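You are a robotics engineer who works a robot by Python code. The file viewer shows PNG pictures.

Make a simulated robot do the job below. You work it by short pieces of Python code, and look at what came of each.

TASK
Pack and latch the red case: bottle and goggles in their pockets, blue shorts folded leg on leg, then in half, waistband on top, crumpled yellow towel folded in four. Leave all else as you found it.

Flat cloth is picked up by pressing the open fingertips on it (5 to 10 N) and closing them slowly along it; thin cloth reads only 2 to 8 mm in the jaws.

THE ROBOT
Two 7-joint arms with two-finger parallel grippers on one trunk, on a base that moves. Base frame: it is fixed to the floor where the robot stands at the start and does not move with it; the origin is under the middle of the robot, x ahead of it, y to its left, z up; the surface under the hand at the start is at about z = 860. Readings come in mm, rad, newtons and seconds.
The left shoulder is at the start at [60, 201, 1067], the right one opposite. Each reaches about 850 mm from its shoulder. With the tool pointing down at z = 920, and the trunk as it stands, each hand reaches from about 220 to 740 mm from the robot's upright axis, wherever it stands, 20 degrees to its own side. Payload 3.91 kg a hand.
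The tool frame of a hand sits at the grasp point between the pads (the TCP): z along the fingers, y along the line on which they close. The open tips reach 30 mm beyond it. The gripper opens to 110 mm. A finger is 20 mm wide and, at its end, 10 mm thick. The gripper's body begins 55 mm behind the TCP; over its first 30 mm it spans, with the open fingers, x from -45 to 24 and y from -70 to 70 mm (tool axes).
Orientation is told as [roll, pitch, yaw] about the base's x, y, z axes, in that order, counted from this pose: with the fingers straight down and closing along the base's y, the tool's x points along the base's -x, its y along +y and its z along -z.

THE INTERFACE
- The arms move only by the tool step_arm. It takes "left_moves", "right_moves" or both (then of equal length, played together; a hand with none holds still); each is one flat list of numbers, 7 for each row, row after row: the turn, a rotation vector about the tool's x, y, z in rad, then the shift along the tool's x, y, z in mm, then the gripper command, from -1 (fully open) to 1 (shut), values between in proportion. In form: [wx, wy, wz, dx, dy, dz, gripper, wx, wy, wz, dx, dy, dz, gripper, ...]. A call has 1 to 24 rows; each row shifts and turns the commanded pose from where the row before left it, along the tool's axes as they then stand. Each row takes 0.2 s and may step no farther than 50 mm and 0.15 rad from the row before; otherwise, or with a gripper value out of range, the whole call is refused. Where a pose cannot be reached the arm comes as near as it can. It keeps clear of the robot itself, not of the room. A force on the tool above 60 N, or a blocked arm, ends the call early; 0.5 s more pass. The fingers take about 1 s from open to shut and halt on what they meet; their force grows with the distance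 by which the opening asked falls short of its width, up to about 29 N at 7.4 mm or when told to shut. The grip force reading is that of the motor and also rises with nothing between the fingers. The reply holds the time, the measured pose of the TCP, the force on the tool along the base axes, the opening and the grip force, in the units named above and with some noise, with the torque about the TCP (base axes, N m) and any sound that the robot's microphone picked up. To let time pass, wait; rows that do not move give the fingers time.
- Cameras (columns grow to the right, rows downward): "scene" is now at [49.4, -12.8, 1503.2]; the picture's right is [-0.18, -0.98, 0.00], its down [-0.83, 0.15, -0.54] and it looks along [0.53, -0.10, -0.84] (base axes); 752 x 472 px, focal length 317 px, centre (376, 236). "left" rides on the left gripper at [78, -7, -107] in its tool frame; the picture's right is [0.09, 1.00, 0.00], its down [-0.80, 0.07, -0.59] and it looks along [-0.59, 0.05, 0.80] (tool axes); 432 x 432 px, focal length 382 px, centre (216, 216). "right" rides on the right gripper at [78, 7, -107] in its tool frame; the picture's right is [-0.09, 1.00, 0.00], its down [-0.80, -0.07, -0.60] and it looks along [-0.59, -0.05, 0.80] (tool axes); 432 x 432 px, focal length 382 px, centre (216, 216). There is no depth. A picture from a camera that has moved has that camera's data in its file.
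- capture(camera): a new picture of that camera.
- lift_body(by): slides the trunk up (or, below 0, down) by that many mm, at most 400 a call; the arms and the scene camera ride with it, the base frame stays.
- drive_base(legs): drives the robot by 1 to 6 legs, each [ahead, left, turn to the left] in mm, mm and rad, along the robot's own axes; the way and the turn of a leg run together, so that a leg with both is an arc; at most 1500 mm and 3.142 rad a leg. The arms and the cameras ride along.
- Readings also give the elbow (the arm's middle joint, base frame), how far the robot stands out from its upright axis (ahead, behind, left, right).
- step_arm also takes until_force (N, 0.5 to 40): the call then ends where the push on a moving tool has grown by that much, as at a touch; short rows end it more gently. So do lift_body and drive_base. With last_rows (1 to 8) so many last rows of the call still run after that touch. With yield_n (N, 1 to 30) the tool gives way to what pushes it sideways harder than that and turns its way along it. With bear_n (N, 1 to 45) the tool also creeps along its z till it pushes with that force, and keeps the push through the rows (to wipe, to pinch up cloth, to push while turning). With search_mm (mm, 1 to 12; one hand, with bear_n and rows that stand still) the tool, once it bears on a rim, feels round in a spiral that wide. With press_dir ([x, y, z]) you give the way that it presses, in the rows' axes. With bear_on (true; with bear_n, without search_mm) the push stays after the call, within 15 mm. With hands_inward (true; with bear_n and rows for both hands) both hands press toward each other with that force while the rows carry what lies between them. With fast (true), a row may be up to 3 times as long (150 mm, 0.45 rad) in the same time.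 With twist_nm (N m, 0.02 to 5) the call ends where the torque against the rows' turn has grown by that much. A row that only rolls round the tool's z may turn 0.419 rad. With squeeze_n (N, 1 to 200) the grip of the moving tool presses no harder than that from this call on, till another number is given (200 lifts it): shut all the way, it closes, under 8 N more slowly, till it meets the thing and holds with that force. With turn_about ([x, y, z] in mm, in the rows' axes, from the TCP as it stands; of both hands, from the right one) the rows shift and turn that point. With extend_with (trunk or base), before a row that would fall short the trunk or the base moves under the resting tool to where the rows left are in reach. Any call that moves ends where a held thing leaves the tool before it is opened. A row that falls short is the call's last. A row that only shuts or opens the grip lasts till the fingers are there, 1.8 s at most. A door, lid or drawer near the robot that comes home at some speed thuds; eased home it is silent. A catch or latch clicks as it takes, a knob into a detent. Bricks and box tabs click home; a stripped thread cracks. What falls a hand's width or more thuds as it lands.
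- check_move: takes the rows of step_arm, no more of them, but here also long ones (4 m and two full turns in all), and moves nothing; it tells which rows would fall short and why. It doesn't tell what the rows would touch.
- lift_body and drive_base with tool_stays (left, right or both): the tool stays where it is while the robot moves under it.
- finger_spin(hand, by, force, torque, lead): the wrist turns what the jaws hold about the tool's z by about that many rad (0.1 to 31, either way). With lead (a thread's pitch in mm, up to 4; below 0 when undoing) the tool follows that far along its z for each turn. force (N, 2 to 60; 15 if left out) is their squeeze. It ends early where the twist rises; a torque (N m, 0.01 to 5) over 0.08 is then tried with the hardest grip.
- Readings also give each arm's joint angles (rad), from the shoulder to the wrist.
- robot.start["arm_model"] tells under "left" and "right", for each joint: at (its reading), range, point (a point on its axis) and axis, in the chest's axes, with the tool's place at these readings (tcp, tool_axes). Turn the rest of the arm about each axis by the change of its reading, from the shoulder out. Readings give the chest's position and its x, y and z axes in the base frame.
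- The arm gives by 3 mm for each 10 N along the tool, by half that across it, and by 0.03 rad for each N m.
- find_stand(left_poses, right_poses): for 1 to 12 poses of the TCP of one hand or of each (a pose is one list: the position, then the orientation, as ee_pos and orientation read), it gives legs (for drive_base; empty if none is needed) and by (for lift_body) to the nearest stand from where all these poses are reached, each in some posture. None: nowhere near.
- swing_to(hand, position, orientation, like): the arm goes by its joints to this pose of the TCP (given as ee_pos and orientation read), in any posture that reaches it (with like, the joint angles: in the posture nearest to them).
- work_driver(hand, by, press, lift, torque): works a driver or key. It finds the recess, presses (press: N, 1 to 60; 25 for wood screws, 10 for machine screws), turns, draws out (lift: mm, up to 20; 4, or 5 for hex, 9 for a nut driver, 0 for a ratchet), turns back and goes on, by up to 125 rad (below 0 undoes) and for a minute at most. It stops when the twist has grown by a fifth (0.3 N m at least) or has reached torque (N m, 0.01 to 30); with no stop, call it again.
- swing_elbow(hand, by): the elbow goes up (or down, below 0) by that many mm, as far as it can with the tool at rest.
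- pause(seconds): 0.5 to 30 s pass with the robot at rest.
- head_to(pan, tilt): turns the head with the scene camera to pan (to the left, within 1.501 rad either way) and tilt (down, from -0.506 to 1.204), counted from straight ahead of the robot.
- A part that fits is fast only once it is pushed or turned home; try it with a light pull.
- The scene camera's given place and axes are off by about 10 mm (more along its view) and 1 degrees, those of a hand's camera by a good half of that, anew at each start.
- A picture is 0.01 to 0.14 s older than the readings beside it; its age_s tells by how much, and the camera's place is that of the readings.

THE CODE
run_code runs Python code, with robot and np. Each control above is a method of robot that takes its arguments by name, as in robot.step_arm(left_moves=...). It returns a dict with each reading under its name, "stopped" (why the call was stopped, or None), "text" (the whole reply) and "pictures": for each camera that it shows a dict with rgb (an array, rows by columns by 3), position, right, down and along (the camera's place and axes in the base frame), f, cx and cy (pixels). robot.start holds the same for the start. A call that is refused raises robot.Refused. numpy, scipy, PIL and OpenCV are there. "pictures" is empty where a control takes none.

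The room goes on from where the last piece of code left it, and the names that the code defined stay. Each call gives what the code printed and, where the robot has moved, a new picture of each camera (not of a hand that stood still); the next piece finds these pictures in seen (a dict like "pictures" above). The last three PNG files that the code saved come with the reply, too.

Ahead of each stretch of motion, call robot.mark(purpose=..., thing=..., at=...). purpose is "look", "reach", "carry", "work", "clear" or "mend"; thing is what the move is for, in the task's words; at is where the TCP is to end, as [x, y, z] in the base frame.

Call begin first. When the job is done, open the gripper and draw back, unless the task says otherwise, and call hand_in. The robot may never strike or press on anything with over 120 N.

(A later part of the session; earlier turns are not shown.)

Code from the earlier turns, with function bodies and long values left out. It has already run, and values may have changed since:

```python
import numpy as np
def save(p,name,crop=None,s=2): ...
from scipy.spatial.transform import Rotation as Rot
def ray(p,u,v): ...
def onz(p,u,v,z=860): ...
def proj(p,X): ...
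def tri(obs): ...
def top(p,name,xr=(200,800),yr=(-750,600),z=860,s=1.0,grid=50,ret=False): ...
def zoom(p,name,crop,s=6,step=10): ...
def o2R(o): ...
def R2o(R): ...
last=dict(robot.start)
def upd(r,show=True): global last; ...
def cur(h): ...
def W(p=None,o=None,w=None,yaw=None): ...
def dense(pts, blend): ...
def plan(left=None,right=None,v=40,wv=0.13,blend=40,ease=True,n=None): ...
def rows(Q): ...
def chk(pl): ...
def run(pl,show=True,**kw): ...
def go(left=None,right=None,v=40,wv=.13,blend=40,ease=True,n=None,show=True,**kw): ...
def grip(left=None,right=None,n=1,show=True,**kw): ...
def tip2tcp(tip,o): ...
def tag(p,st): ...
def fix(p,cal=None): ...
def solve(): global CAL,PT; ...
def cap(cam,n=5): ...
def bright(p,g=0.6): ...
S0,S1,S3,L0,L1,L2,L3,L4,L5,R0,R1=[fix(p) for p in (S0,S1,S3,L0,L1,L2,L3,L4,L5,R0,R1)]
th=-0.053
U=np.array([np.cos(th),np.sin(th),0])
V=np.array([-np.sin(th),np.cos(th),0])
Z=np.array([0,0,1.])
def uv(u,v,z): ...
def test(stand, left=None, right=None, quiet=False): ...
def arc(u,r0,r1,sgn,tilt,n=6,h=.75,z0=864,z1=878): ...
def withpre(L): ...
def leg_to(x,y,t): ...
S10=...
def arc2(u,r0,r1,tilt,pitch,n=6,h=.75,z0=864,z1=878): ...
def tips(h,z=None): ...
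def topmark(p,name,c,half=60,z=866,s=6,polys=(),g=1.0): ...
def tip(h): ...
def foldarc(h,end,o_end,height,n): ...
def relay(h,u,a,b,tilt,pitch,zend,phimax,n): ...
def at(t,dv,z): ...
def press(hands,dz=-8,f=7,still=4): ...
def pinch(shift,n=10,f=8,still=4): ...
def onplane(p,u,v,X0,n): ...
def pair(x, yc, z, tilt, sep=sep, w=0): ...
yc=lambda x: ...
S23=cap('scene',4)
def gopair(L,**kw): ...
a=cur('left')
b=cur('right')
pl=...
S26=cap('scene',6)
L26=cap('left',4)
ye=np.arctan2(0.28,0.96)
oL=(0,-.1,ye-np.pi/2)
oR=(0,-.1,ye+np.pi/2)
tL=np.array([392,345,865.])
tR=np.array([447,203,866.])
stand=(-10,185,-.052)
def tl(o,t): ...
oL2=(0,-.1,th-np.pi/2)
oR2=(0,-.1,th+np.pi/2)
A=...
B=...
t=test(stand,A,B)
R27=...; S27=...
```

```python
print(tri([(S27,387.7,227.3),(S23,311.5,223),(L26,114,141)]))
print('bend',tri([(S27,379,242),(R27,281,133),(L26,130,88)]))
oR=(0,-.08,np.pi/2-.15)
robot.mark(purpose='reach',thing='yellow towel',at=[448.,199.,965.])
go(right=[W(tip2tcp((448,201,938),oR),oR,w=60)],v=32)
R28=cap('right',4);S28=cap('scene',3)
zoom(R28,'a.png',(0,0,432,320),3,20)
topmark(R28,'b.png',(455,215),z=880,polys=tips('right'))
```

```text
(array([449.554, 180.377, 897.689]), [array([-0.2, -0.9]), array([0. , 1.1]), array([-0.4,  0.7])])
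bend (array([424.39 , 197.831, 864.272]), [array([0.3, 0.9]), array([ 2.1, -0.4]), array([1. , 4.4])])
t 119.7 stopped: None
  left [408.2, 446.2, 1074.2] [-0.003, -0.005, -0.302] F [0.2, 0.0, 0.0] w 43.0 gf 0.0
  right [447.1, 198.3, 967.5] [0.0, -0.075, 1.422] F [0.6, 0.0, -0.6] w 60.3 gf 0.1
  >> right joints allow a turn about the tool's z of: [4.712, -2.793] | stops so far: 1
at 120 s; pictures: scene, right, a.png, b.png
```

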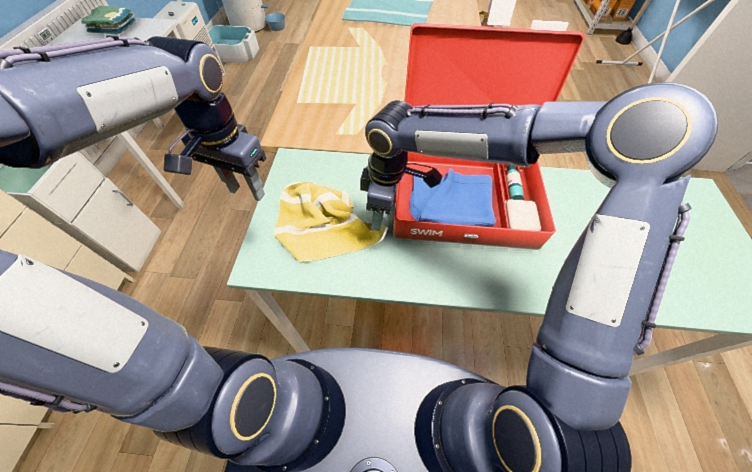

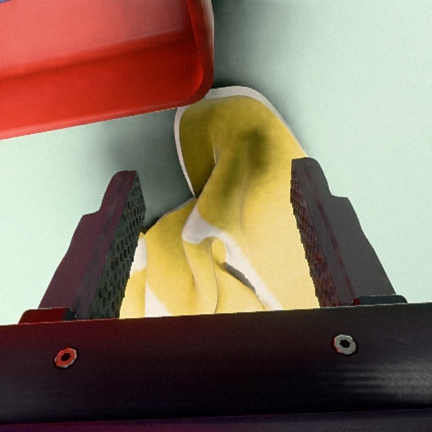

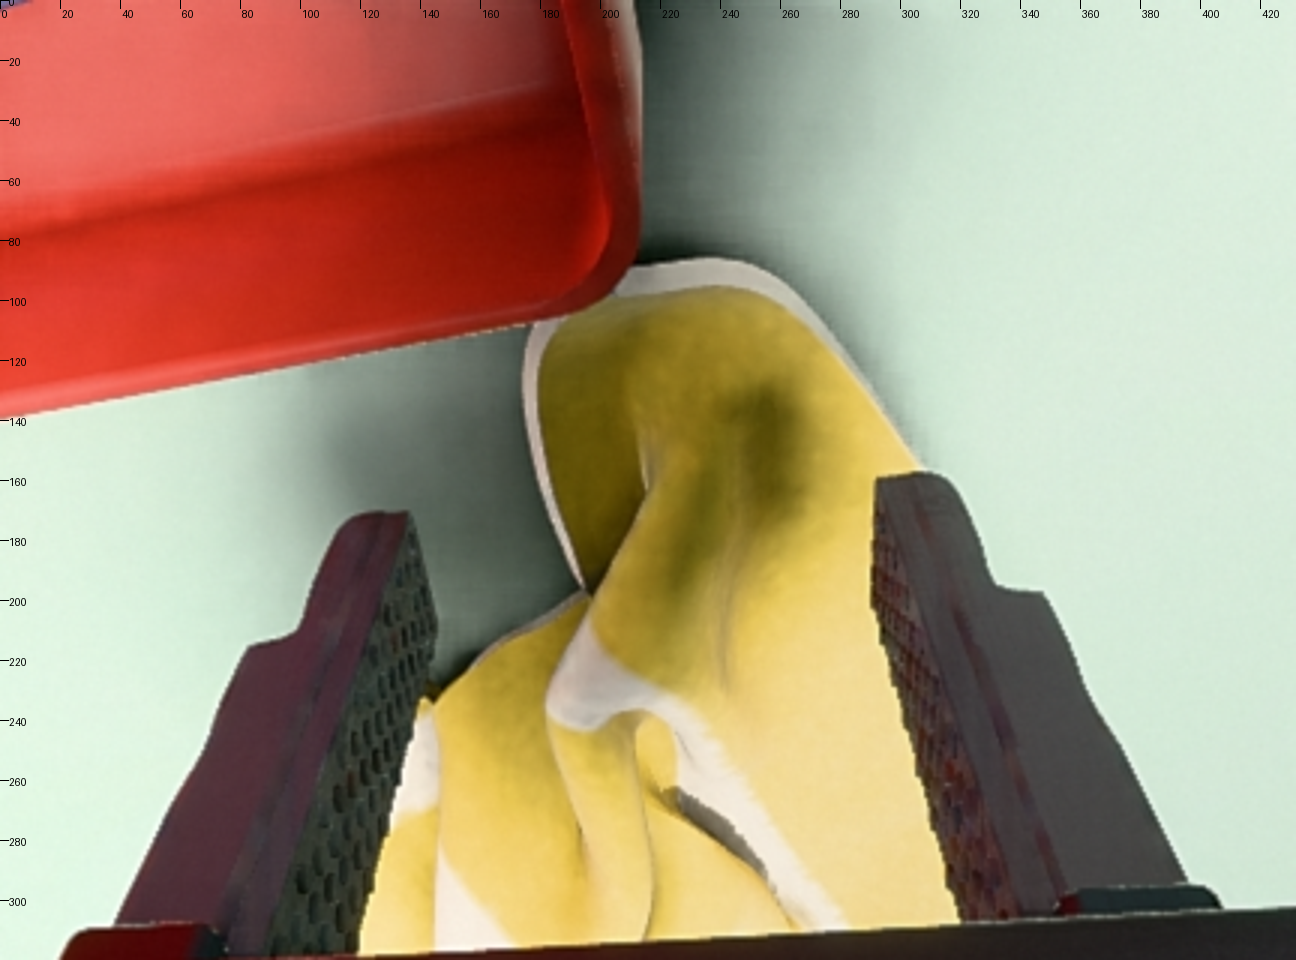

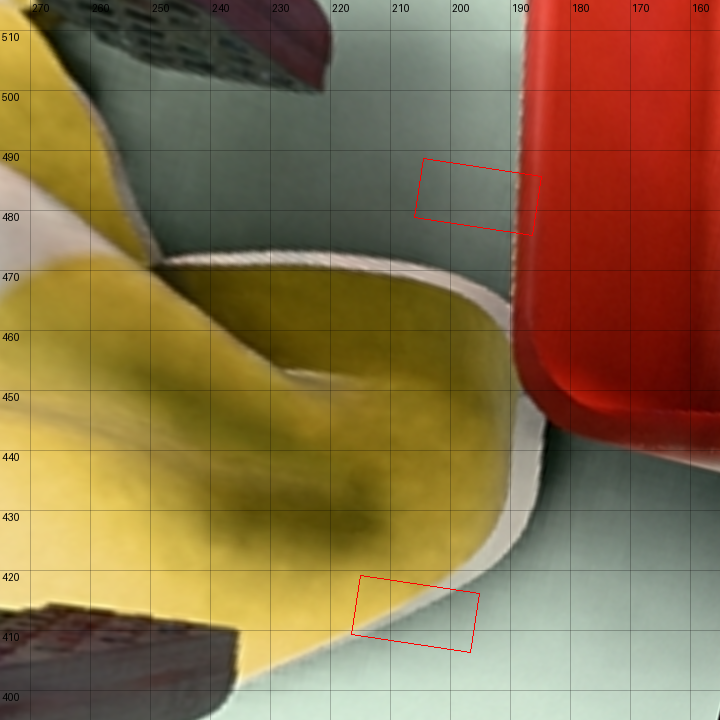

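```python
g=tip2tcp((454,199,869),oR)
robot.mark(purpose='reach',thing='yellow towel',at=[float(x) for x in g])
go(right=[W(g,oR,w=48)],v=16)
R29=cap('right',2)
if abs(last['right_wrist_force'][2])<12:
    a=cur('right')
    go(right=[W(a[:3]+[-4,0,0],w=0)],n=7,ease=False,show=False)
    grip(right=0,squeeze_n=200)
R30=cap('right',3)
zoom(bright(R29,.8),'a.png',(60,40,380,320),3,20)
zoom(bright(R30,.8),'b.png',(60,40,380,320),3,20)
```

```text
t 121.2 stopped: None
  left [408.3, 446.2, 1074.2] [-0.003, -0.005, -0.302] F [0.2, -0.2, -0.2] w 43.0 gf 0.0
  right [453.9, 197.4, 898.4] [-0.002, -0.084, 1.421] F [0.4, 0.0, -0.3] w 49.3 gf 0.0
  >> right joints allow a turn about the tool's z of: [4.712, -2.793] | stops so far: 1
t 125.1 stopped: None
  left [408.3, 446.2, 1074.2] [-0.003, -0.005, -0.302] F [0.1, 0.0, -0.4] w 43.0 gf 0.1
  right [450.5, 197.0, 898.8] [-0.002, -0.08, 1.421] F [0.2, 0.1, -0.4] w 2.7 gf 28.6
  >> right joints allow a turn about the tool's z of: [4.712, -2.793] | stops so far: 1
at 125 s; pictures: scene, right, a.png, b.png
```

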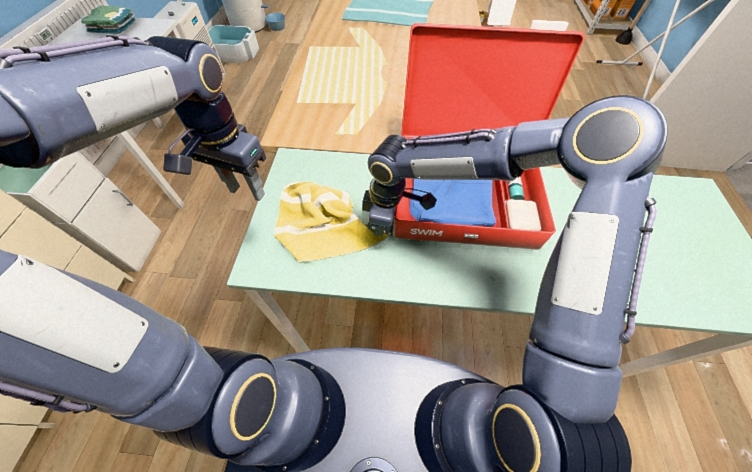

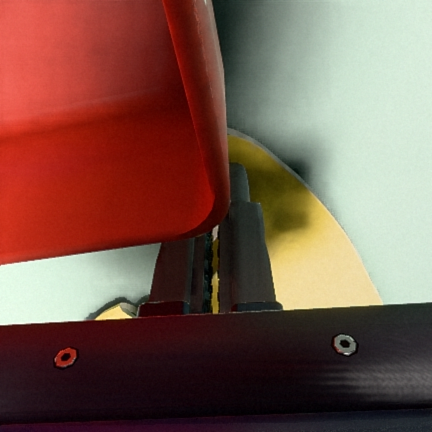

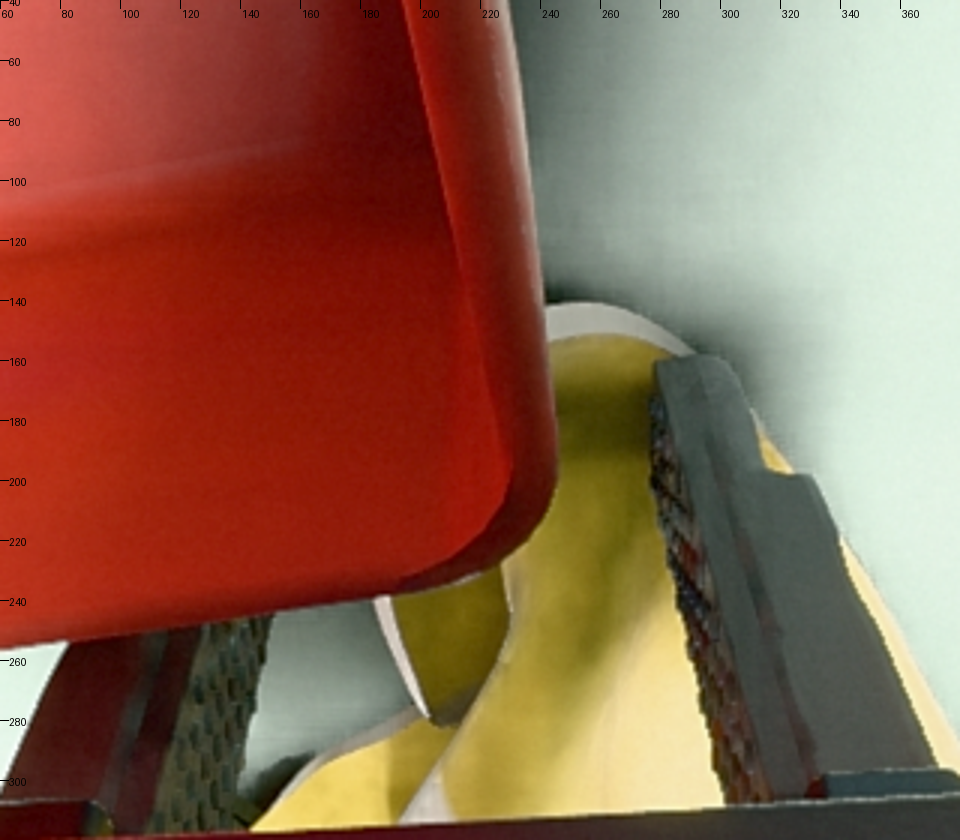

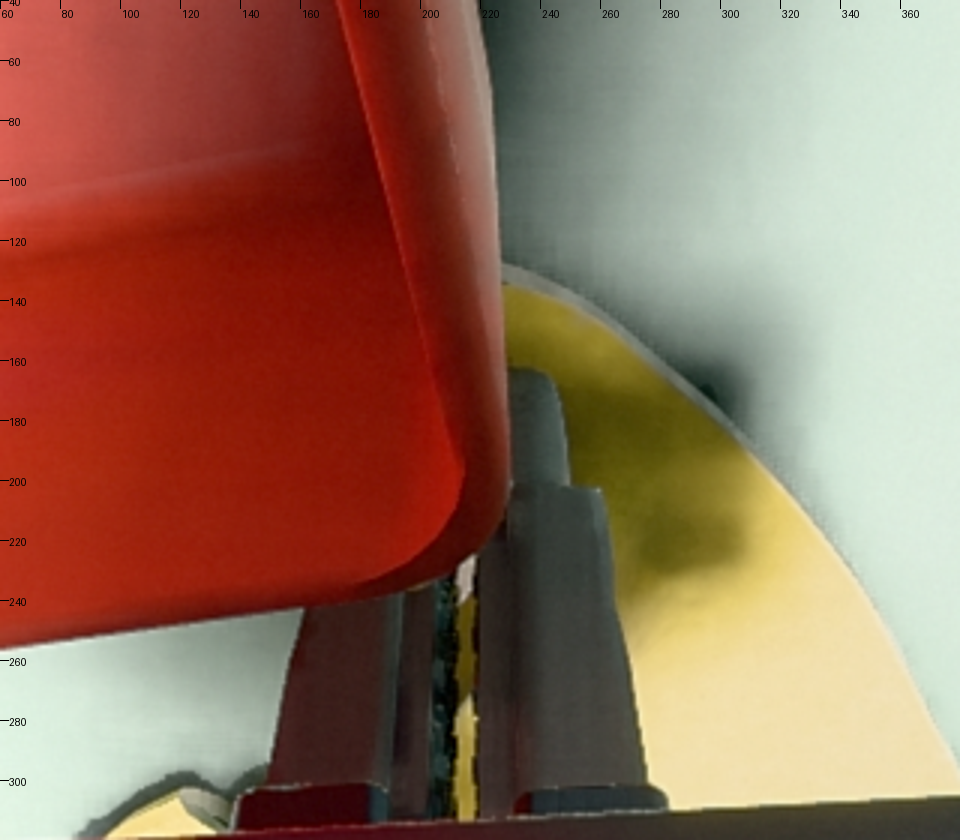

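```python
o1=(0,-.2,1.48);o2=(0,-.5,th+np.pi/2)
oLv=(0,-.6,-1.05)
pl=plan(right=[W(tip2tcp((445,225,975),o1),o1),W(tip2tcp((430,270,1120),(0,-.35,1.5)),(0,-.35,1.5)),W(tip2tcp((420,270,1270),o2),o2)],
        left=[W((385,500,1080),(0,-.2,-.55)),W((345,520,1075),(0,-.45,-.85)),W((330,510,1060),oLv,w=60)],v=26,blend=50)
chk(pl)
robot.mark(purpose='work',thing='yellow towel',at=[float(x) for x in pl['right'][-1,:3]])
run(pl)
S31=cap('scene',4);L31=cap('left',3);R31=cap('right',3)
zoom(S31,'a.png',(220,60,440,300),4.5,20)
zoom(L31,'b.png',(0,0,432,320),3,20)
zoom(R31,'c.png',(0,0,432,320),3,20)
```

```text
rows 18 every row is in reach
t 129.2 stopped: None
  left [329.8, 510.3, 1059.9] [0.004, -0.599, -1.049] F [0.4, 0.1, 0.0] w 60.1 gf 0.2
  right [419.2, 253.7, 1296.7] [0.005, -0.506, 1.517] F [0.3, 0.1, -1.2] w 2.7 gf 29.2
  >> left joints allow a turn about the tool's z of: [1.222, -4.887] | right joints allow a turn about the tool's z of: [3.84, -2.618] | stops so far: 1
at 130 s; pictures: scene, right, left, a.png, b.png, c.png
```

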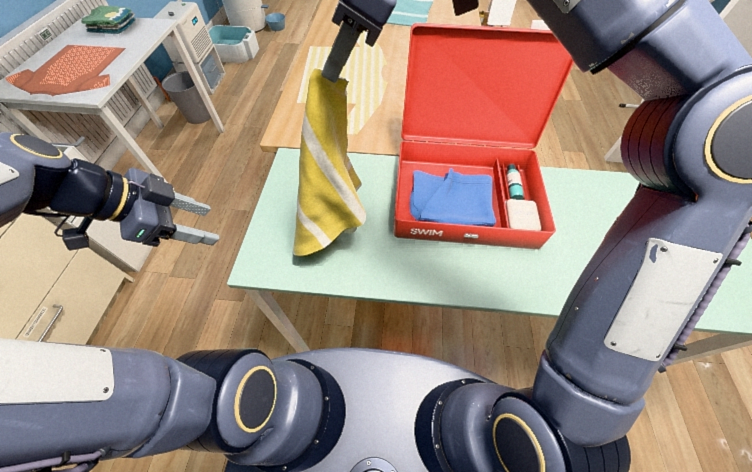

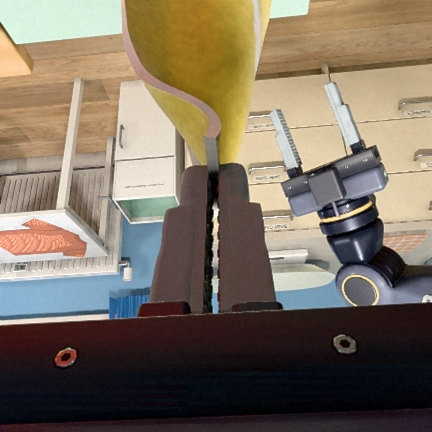

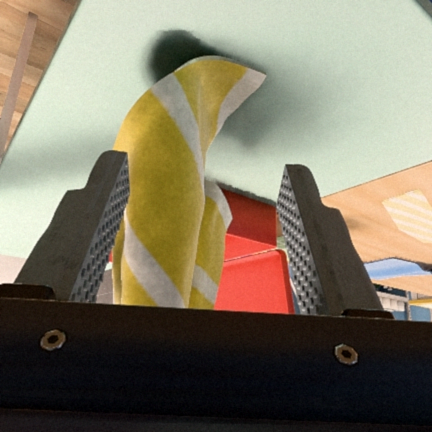

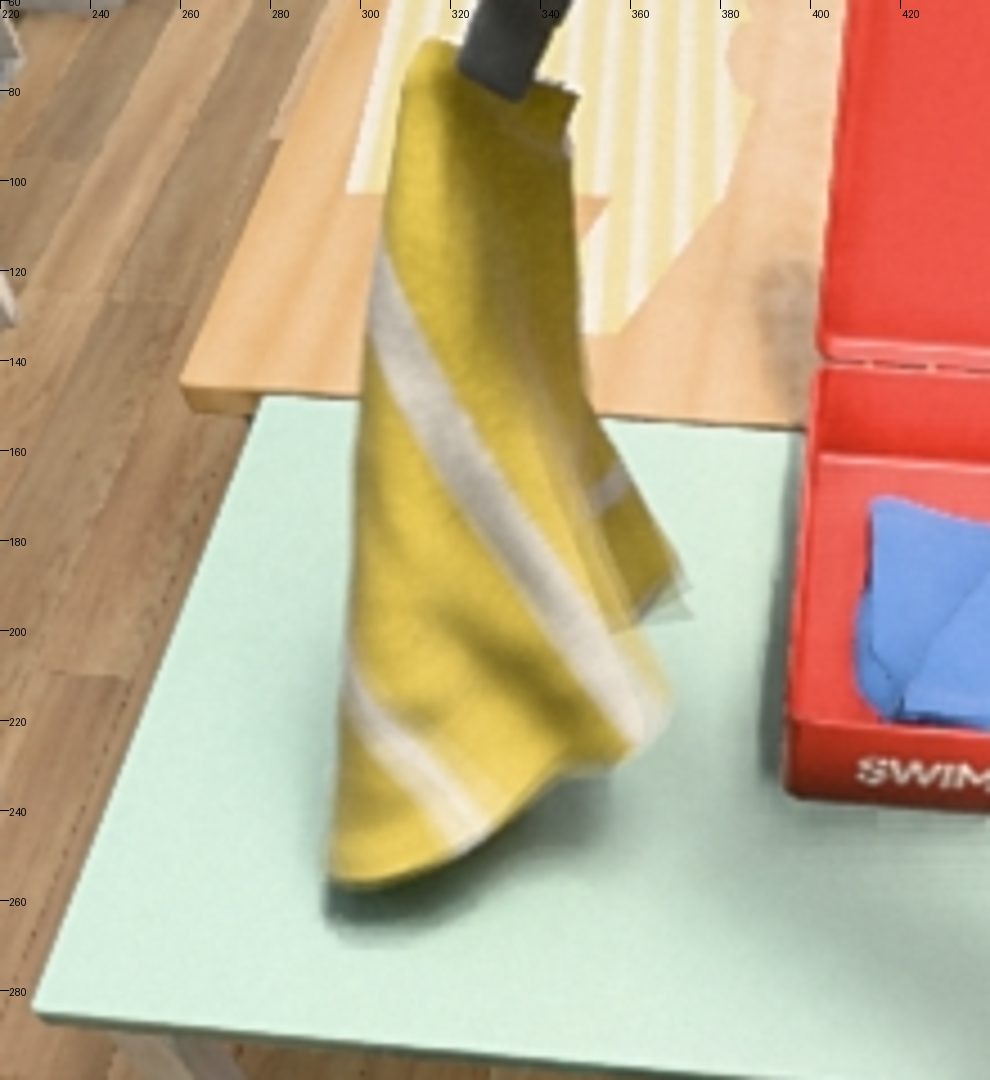

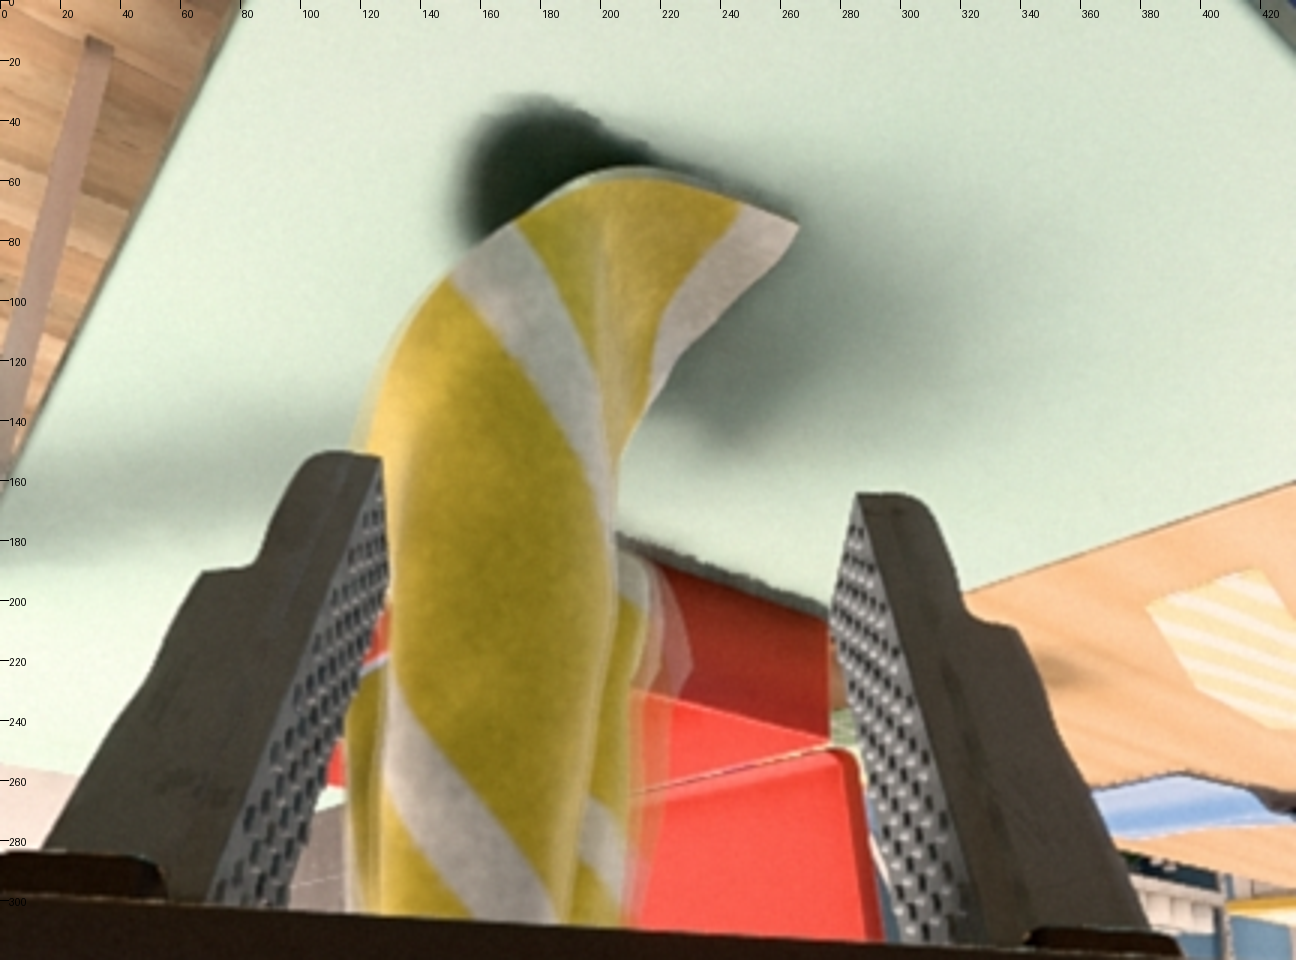

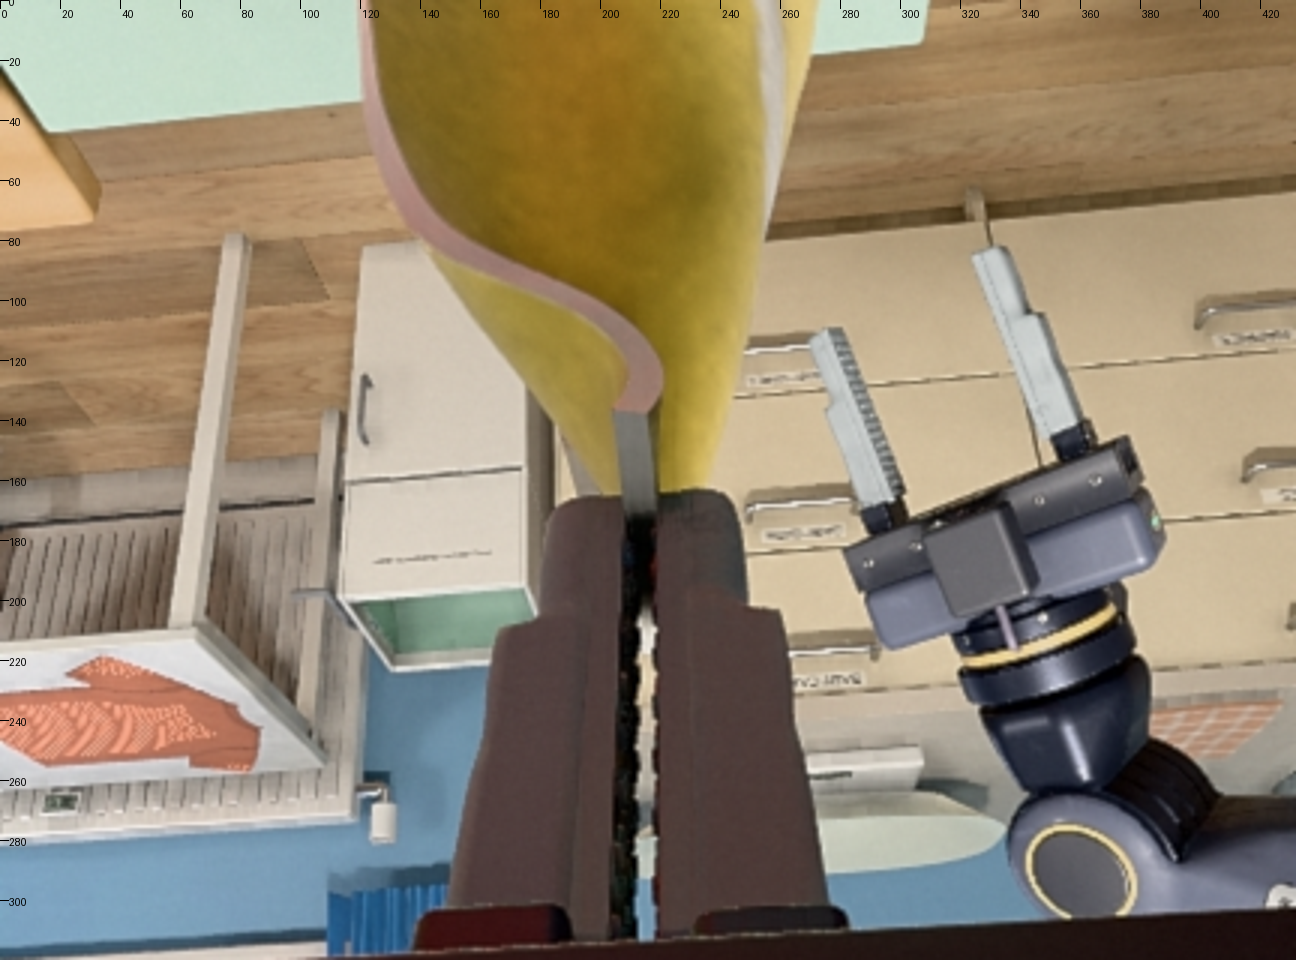

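```python
upd(robot.pause(seconds=1.5),False)
S32=cap('scene',3);L32=cap('left',2);R32=cap('right',2)
zoom(bright(S32,.8),'a.png',(280,60,400,275),7,10)
zoom(bright(L32,.8),'b.png',(80,30,300,320),4.5,20)
zoom(bright(R32,.8),'c.png',(90,0,300,200),4,20)
print(tri([(S32,324,249),(L32,171,72)]),tri([(S32,319,252),(L32,152,88)]))
```

```text
(array([398.963, 327.948, 851.05 ]), [array([-0.3,  3.5]), array([5.9, 6.6])]) (array([377.352, 332.267, 879.867]), [array([-0.2,  2.4]), array([4.1, 4.4])])
at 134 s; pictures: scene, a.png, b.png, c.png
```

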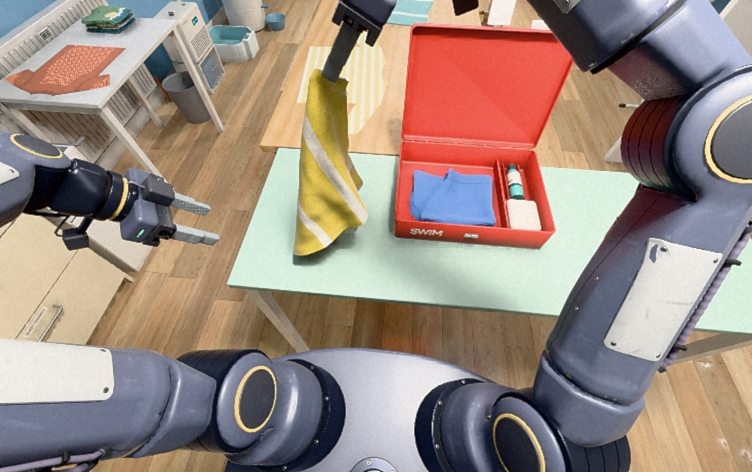

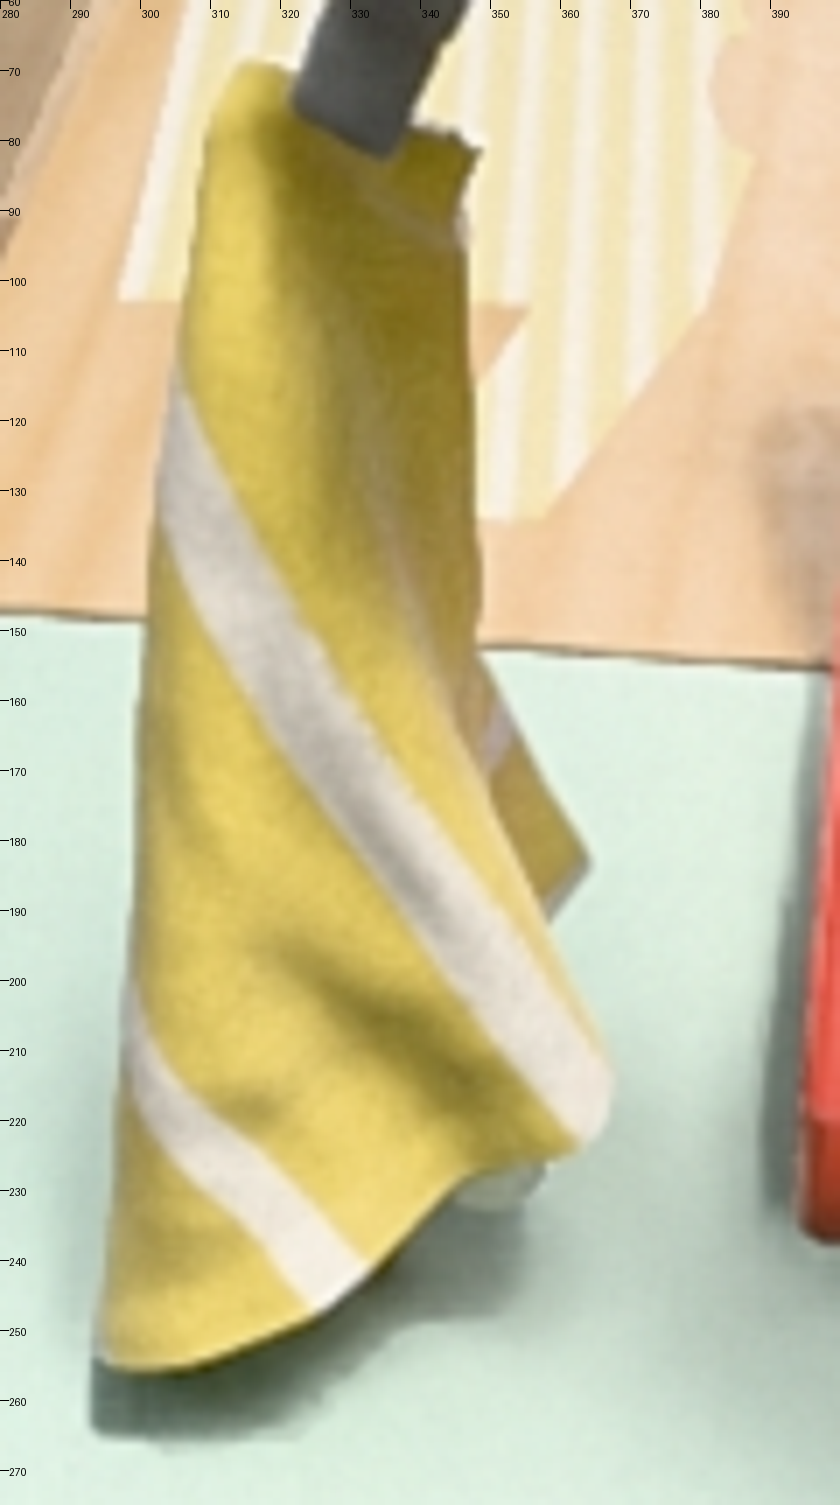

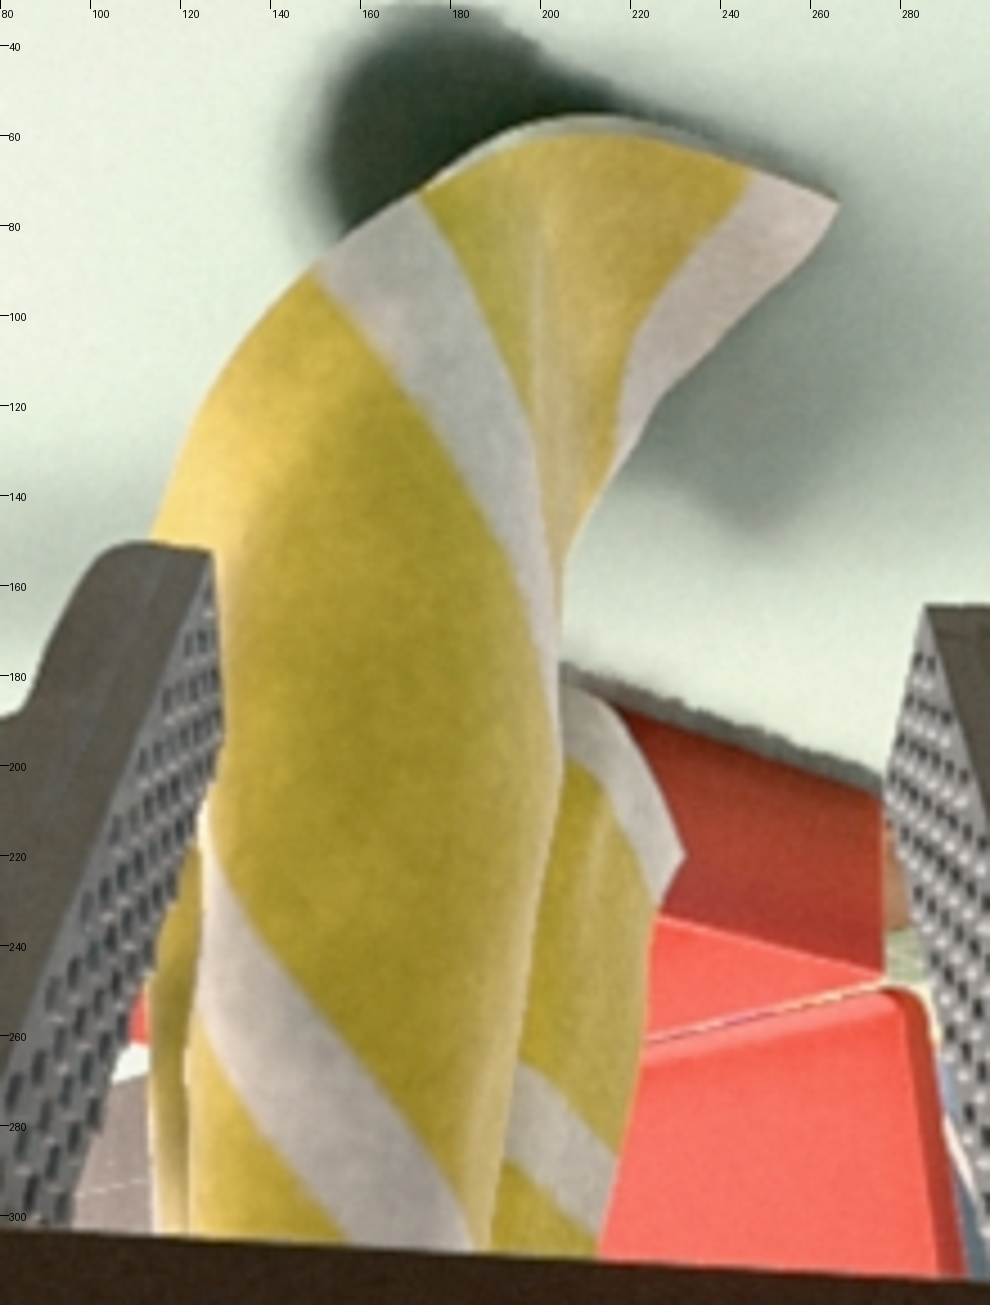

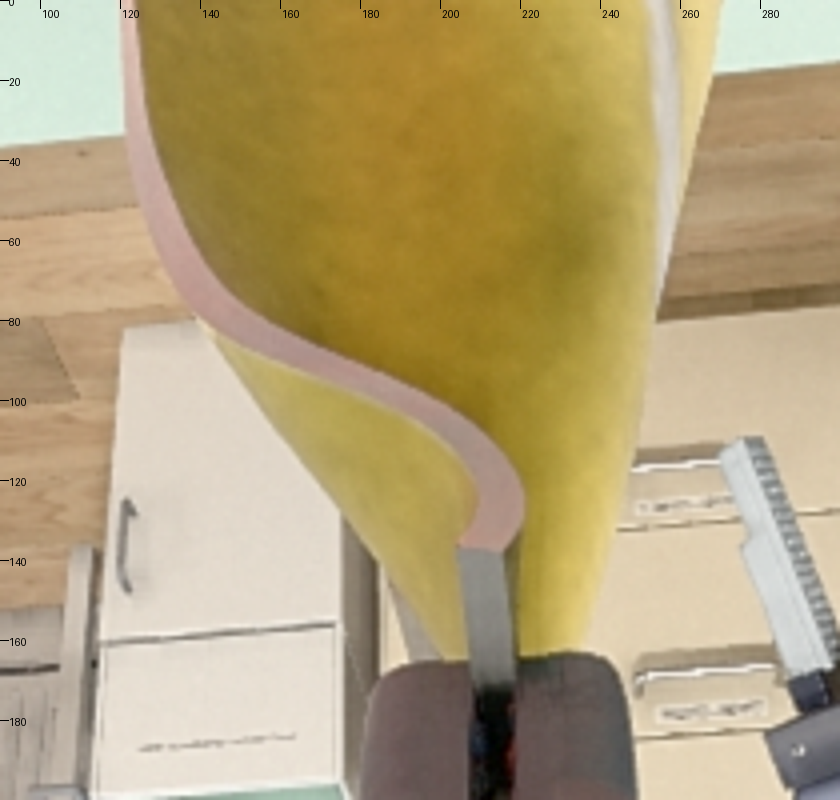

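```python
C2,e=tri([(S32,364.3,183),(L32,232,220)]);print('C2',C2,e)
def on_line(pA,uA,vA,pB,a,b):
    # point seen in pA, lying on the image line a-b of pB
    o,d=ray(pA,uA,vA);o2,d1=ray(pB,*a);_,d2=ray(pB,*b);n=np.cross(d1,d2)
    return o+d*((o2-o)@n)/(d@n)
for u,v in [(226,232),(222,262),(216,290)]: print('right edge',on_line(L32,u,v,S32,(364.3,183),(348,153)).round(0))
for u,v in [(224,203),(215,187)]: print('far edge',on_line(L32,u,v,S32,(364.3,183),(358,191.5)).round(0))
print('stripe2 at edge',tri([(S32,352,161),(L32,216,288)]))
print('C3',onz(L32,266,75,866),'s2',tri([(S32,324.5,247),(L32,172.5,72.5)]),tri([(S32,333,241),(L32,150,89)]))
print(tip('right'))
```

```text
C2 [536.288 238.551 945.965] [array([-0. , -0.1]), array([-0.1, -0.1])]
right edge [526. 241. 965.]
right edge [ 516.  250. 1006.]
right edge [ 505.  257. 1041.]
far edge [511. 257. 934.]
far edge [486. 273. 926.]
stripe2 at edge (array([ 505.376,  258.723, 1040.386]), [array([0.4, 1.2]), array([1.4, 1.7])])
C3 [453.455 399.177 866.   ] s2 (array([402.31 , 327.36 , 851.313]), [array([-0.4,  4.2]), array([7., 8.])]) (array([397.066, 306.069, 869.981]), [array([-1.1,  8.5]), array([13.5, 15.6])])
[ 420.261  268.226 1270.66 ]
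at 134 s; pictures: none, as the robot has not moved
```

```python
here=tuple(last['robot x, y, heading'])
ax=np.array([400,250,1270.])
for phi in (1.05,1.3,1.57,1.8):
  for pit in (-.5,-.3):
    o=(0,pit,1.517+phi);Rz=Rot.from_euler('z',phi).as_matrix()
    c2=ax+Rz@(C2-tip('right'));az=np.radians(-36)+phi
    ol=(0,-.8,az-np.pi);d=o2R(ol)[:,2]
    g=tip2tcp(c2+28*d,ol)
    t=test(here,[(g-90*d,ol,60),(g,ol,0)],[(tip2tcp(ax,o),o,0),(tip2tcp(ax,o),o,0)],quiet=True)
    print(phi,pit,c2.round(0),[l[:130] for l in t.split('\n')])
```

```text
1.05 -0.5 [483. 336. 945.] ['left hand would fall short: row 1 (row 1: joint 6 at its end (1 is at the shoulder); short by 17.0 mm and 0.105 rad; another postu', 'right hand would fall short: row 1, 2 (row 1: joint 6 at its end (1 is at the shoulder); short by 4.0 mm and 0.332 rad; no clear p']
1.05 -0.3 [483. 336. 945.] ['left hand would fall short: row 1 (row 1: joint 6 at its end (1 is at the shoulder); short by 17.0 mm and 0.105 rad; another postu', 'right hand would fall short: row 1, 2 (row 1: joint 6 at its end (1 is at the shoulder); short by 5.0 mm and 0.332 rad; the last p']
1.3 -0.5 [460. 354. 945.] ['right hand would fall short: row 1, 2 (row 1: joint 6 at its end (1 is at the shoulder); short by 5.0 mm and 0.611 rad; no clear p']
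1.3 -0.3 [460. 354. 945.] ['right hand would fall short: row 1, 2 (row 1: joint 6 at its end (1 is at the shoulder); short by 5.0 mm and 0.559 rad; no clear p']
1.57 -0.5 [430. 366. 945.] ['right hand would fall short: row 1, 2 (row 1: joint 6 at its end (1 is at the shoulder); short by 3.0 mm and 0.855 rad; no clear p']
1.57 -0.3 [430. 366. 945.] ['right hand would fall short: row 1, 2 (row 1: joint 6 at its end (1 is at the shoulder); short by 5.0 mm and 0.803 rad; no clear p']
1.8 -0.5 [403. 370. 945.] ['right hand would fall short: row 1, 2 (row 1: joint 6 at its end (1 is at the shoulder); short by 2.0 mm and 1.082 rad; no clear p']
1.8 -0.3 [403. 370. 945.] ['right hand would fall short: row 1, 2 (row 1: joint 6 at its end (1 is at the shoulder); short by 5.0 mm and 0.995 rad; no clear p']
at 134 s; pictures: scene
```

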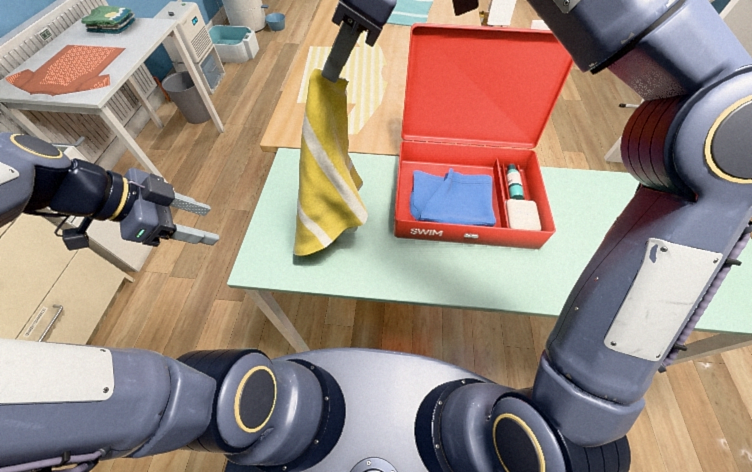

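```python
def lean(az,b):  # fingers point toward azimuth az by angle b
    return Rot.from_rotvec(b*np.array([np.sin(az),-np.cos(az),0])).as_matrix()
print(lean(np.pi/2,.5)@[0,0,-1])
for ax in ([400,250,1270.],[380,230,1265.]):
 for phi in (1.3,1.57):
  for az,b in ((1.5,.5),(1.0,.45),(.7,.4),(.7,.3)):
    o=R2o(lean(az,b)@o2R((0,0,1.517+phi)))
    Q=np.array([cur('right'),np.r_[tip2tcp(ax,o),o,0]])
    t=robot.check_move(right_moves=[float(x) for x in rows(Q).ravel()])['text']
    print(ax,phi,az,b,o.round(2),t[:150])
```

```text
[ 0.     0.479 -0.878]
[400, 250, 1270.0] 1.3 1.5 0.5 [-0.49 -0.12  2.85] every row is in reach
[400, 250, 1270.0] 1.3 1.0 0.45 [-0.44  0.11  2.79] every row is in reach
[400, 250, 1270.0] 1.3 0.7 0.4 [-0.35  0.2   2.78] every row is in reach
[400, 250, 1270.0] 1.3 0.7 0.3 [-0.26  0.15  2.8 ] every row is in reach
[400, 250, 1270.0] 1.57 1.5 0.5 [-0.5   0.01  3.09] every row is in reach
[400, 250, 1270.0] 1.57 1.0 0.45 [-0.4   0.22  3.04] every row is in reach
[400, 250, 1270.0] 1.57 0.7 0.4 [-0.28  0.29  3.05] every row is in reach
[400, 250, 1270.0] 1.57 0.7 0.3 [-0.21  0.22  3.06] every row is in reach
[380, 230, 1265.0] 1.3 1.5 0.5 [-0.49 -0.12  2.85] every row is in reach
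[380, 230, 1265.0] 1.3 1.0 0.45 [-0.44  0.11  2.79] every row is in reach
[380, 230, 1265.0] 1.3 0.7 0.4 [-0.35  0.2   2.78] every row is in reach
[380, 230, 1265.0] 1.3 0.7 0.3 [-0.26  0.15  2.8 ] every row is in reach
[380, 230, 1265.0] 1.57 1.5 0.5 [-0.5   0.01  3.09] every row is in reach
[380, 230, 1265.0] 1.57 1.0 0.45 [-0.4   0.22  3.04] every row is in reach
[380, 230, 1265.0] 1.57 0.7 0.4 [-0.28  0.29  3.05] every row is in reach
[380, 230, 1265.0] 1.57 0.7 0.3 [-0.21  0.22  3.06] every row is in reach
at 134 s; pictures: scene
```

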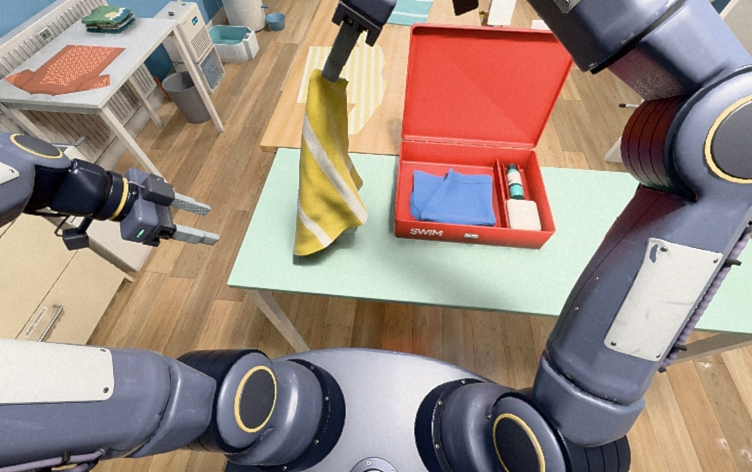

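```python
o=R2o(lean(1.5,.5)@o2R((0,0,1.517+1.57)));om=R2o(lean(1.5,.5)@o2R((0,0,1.517+.78)))
ol=(0,-.7,-1.8)
pl=plan(right=[W(tip2tcp((415,255,1290),om),om),W(tip2tcp((410,250,1290),o),o)],left=[W((400,545,1055),(0,-.65,-1.4)),W((465,535,1045),ol,w=64)],v=30,wv=.11,blend=60)
chk(pl)
robot.mark(purpose='reach',thing='yellow towel',at=[465.,535.,1045.])
run(pl)
upd(robot.pause(seconds=1.0),False)
S33=cap('scene',2);L33=cap('left',2)
zoom(bright(S33,.8),'a.png',(240,50,400,275),6,10)
zoom(bright(L33,.8),'b.png',(0,0,432,320),3,20)
```

```text
rows 18 every row is in reach
t 138.5 stopped: None
  left [465.4, 534.5, 1045.0] [-0.004, -0.703, -1.8] F [-0.4, -0.1, -0.2] w 63.2 gf 0.0
  right [409.2, 236.6, 1316.5] [-0.501, 0.009, 3.084] F [-0.1, -0.1, -1.1] w 2.5 gf 28.9
  >> left joints allow a turn about the tool's z of: [0.698, -5.76] | right joints allow a turn about the tool's z of: [5.411, -1.047] | stops so far: 1
at 140 s; pictures: scene, right, left, a.png, b.png
```

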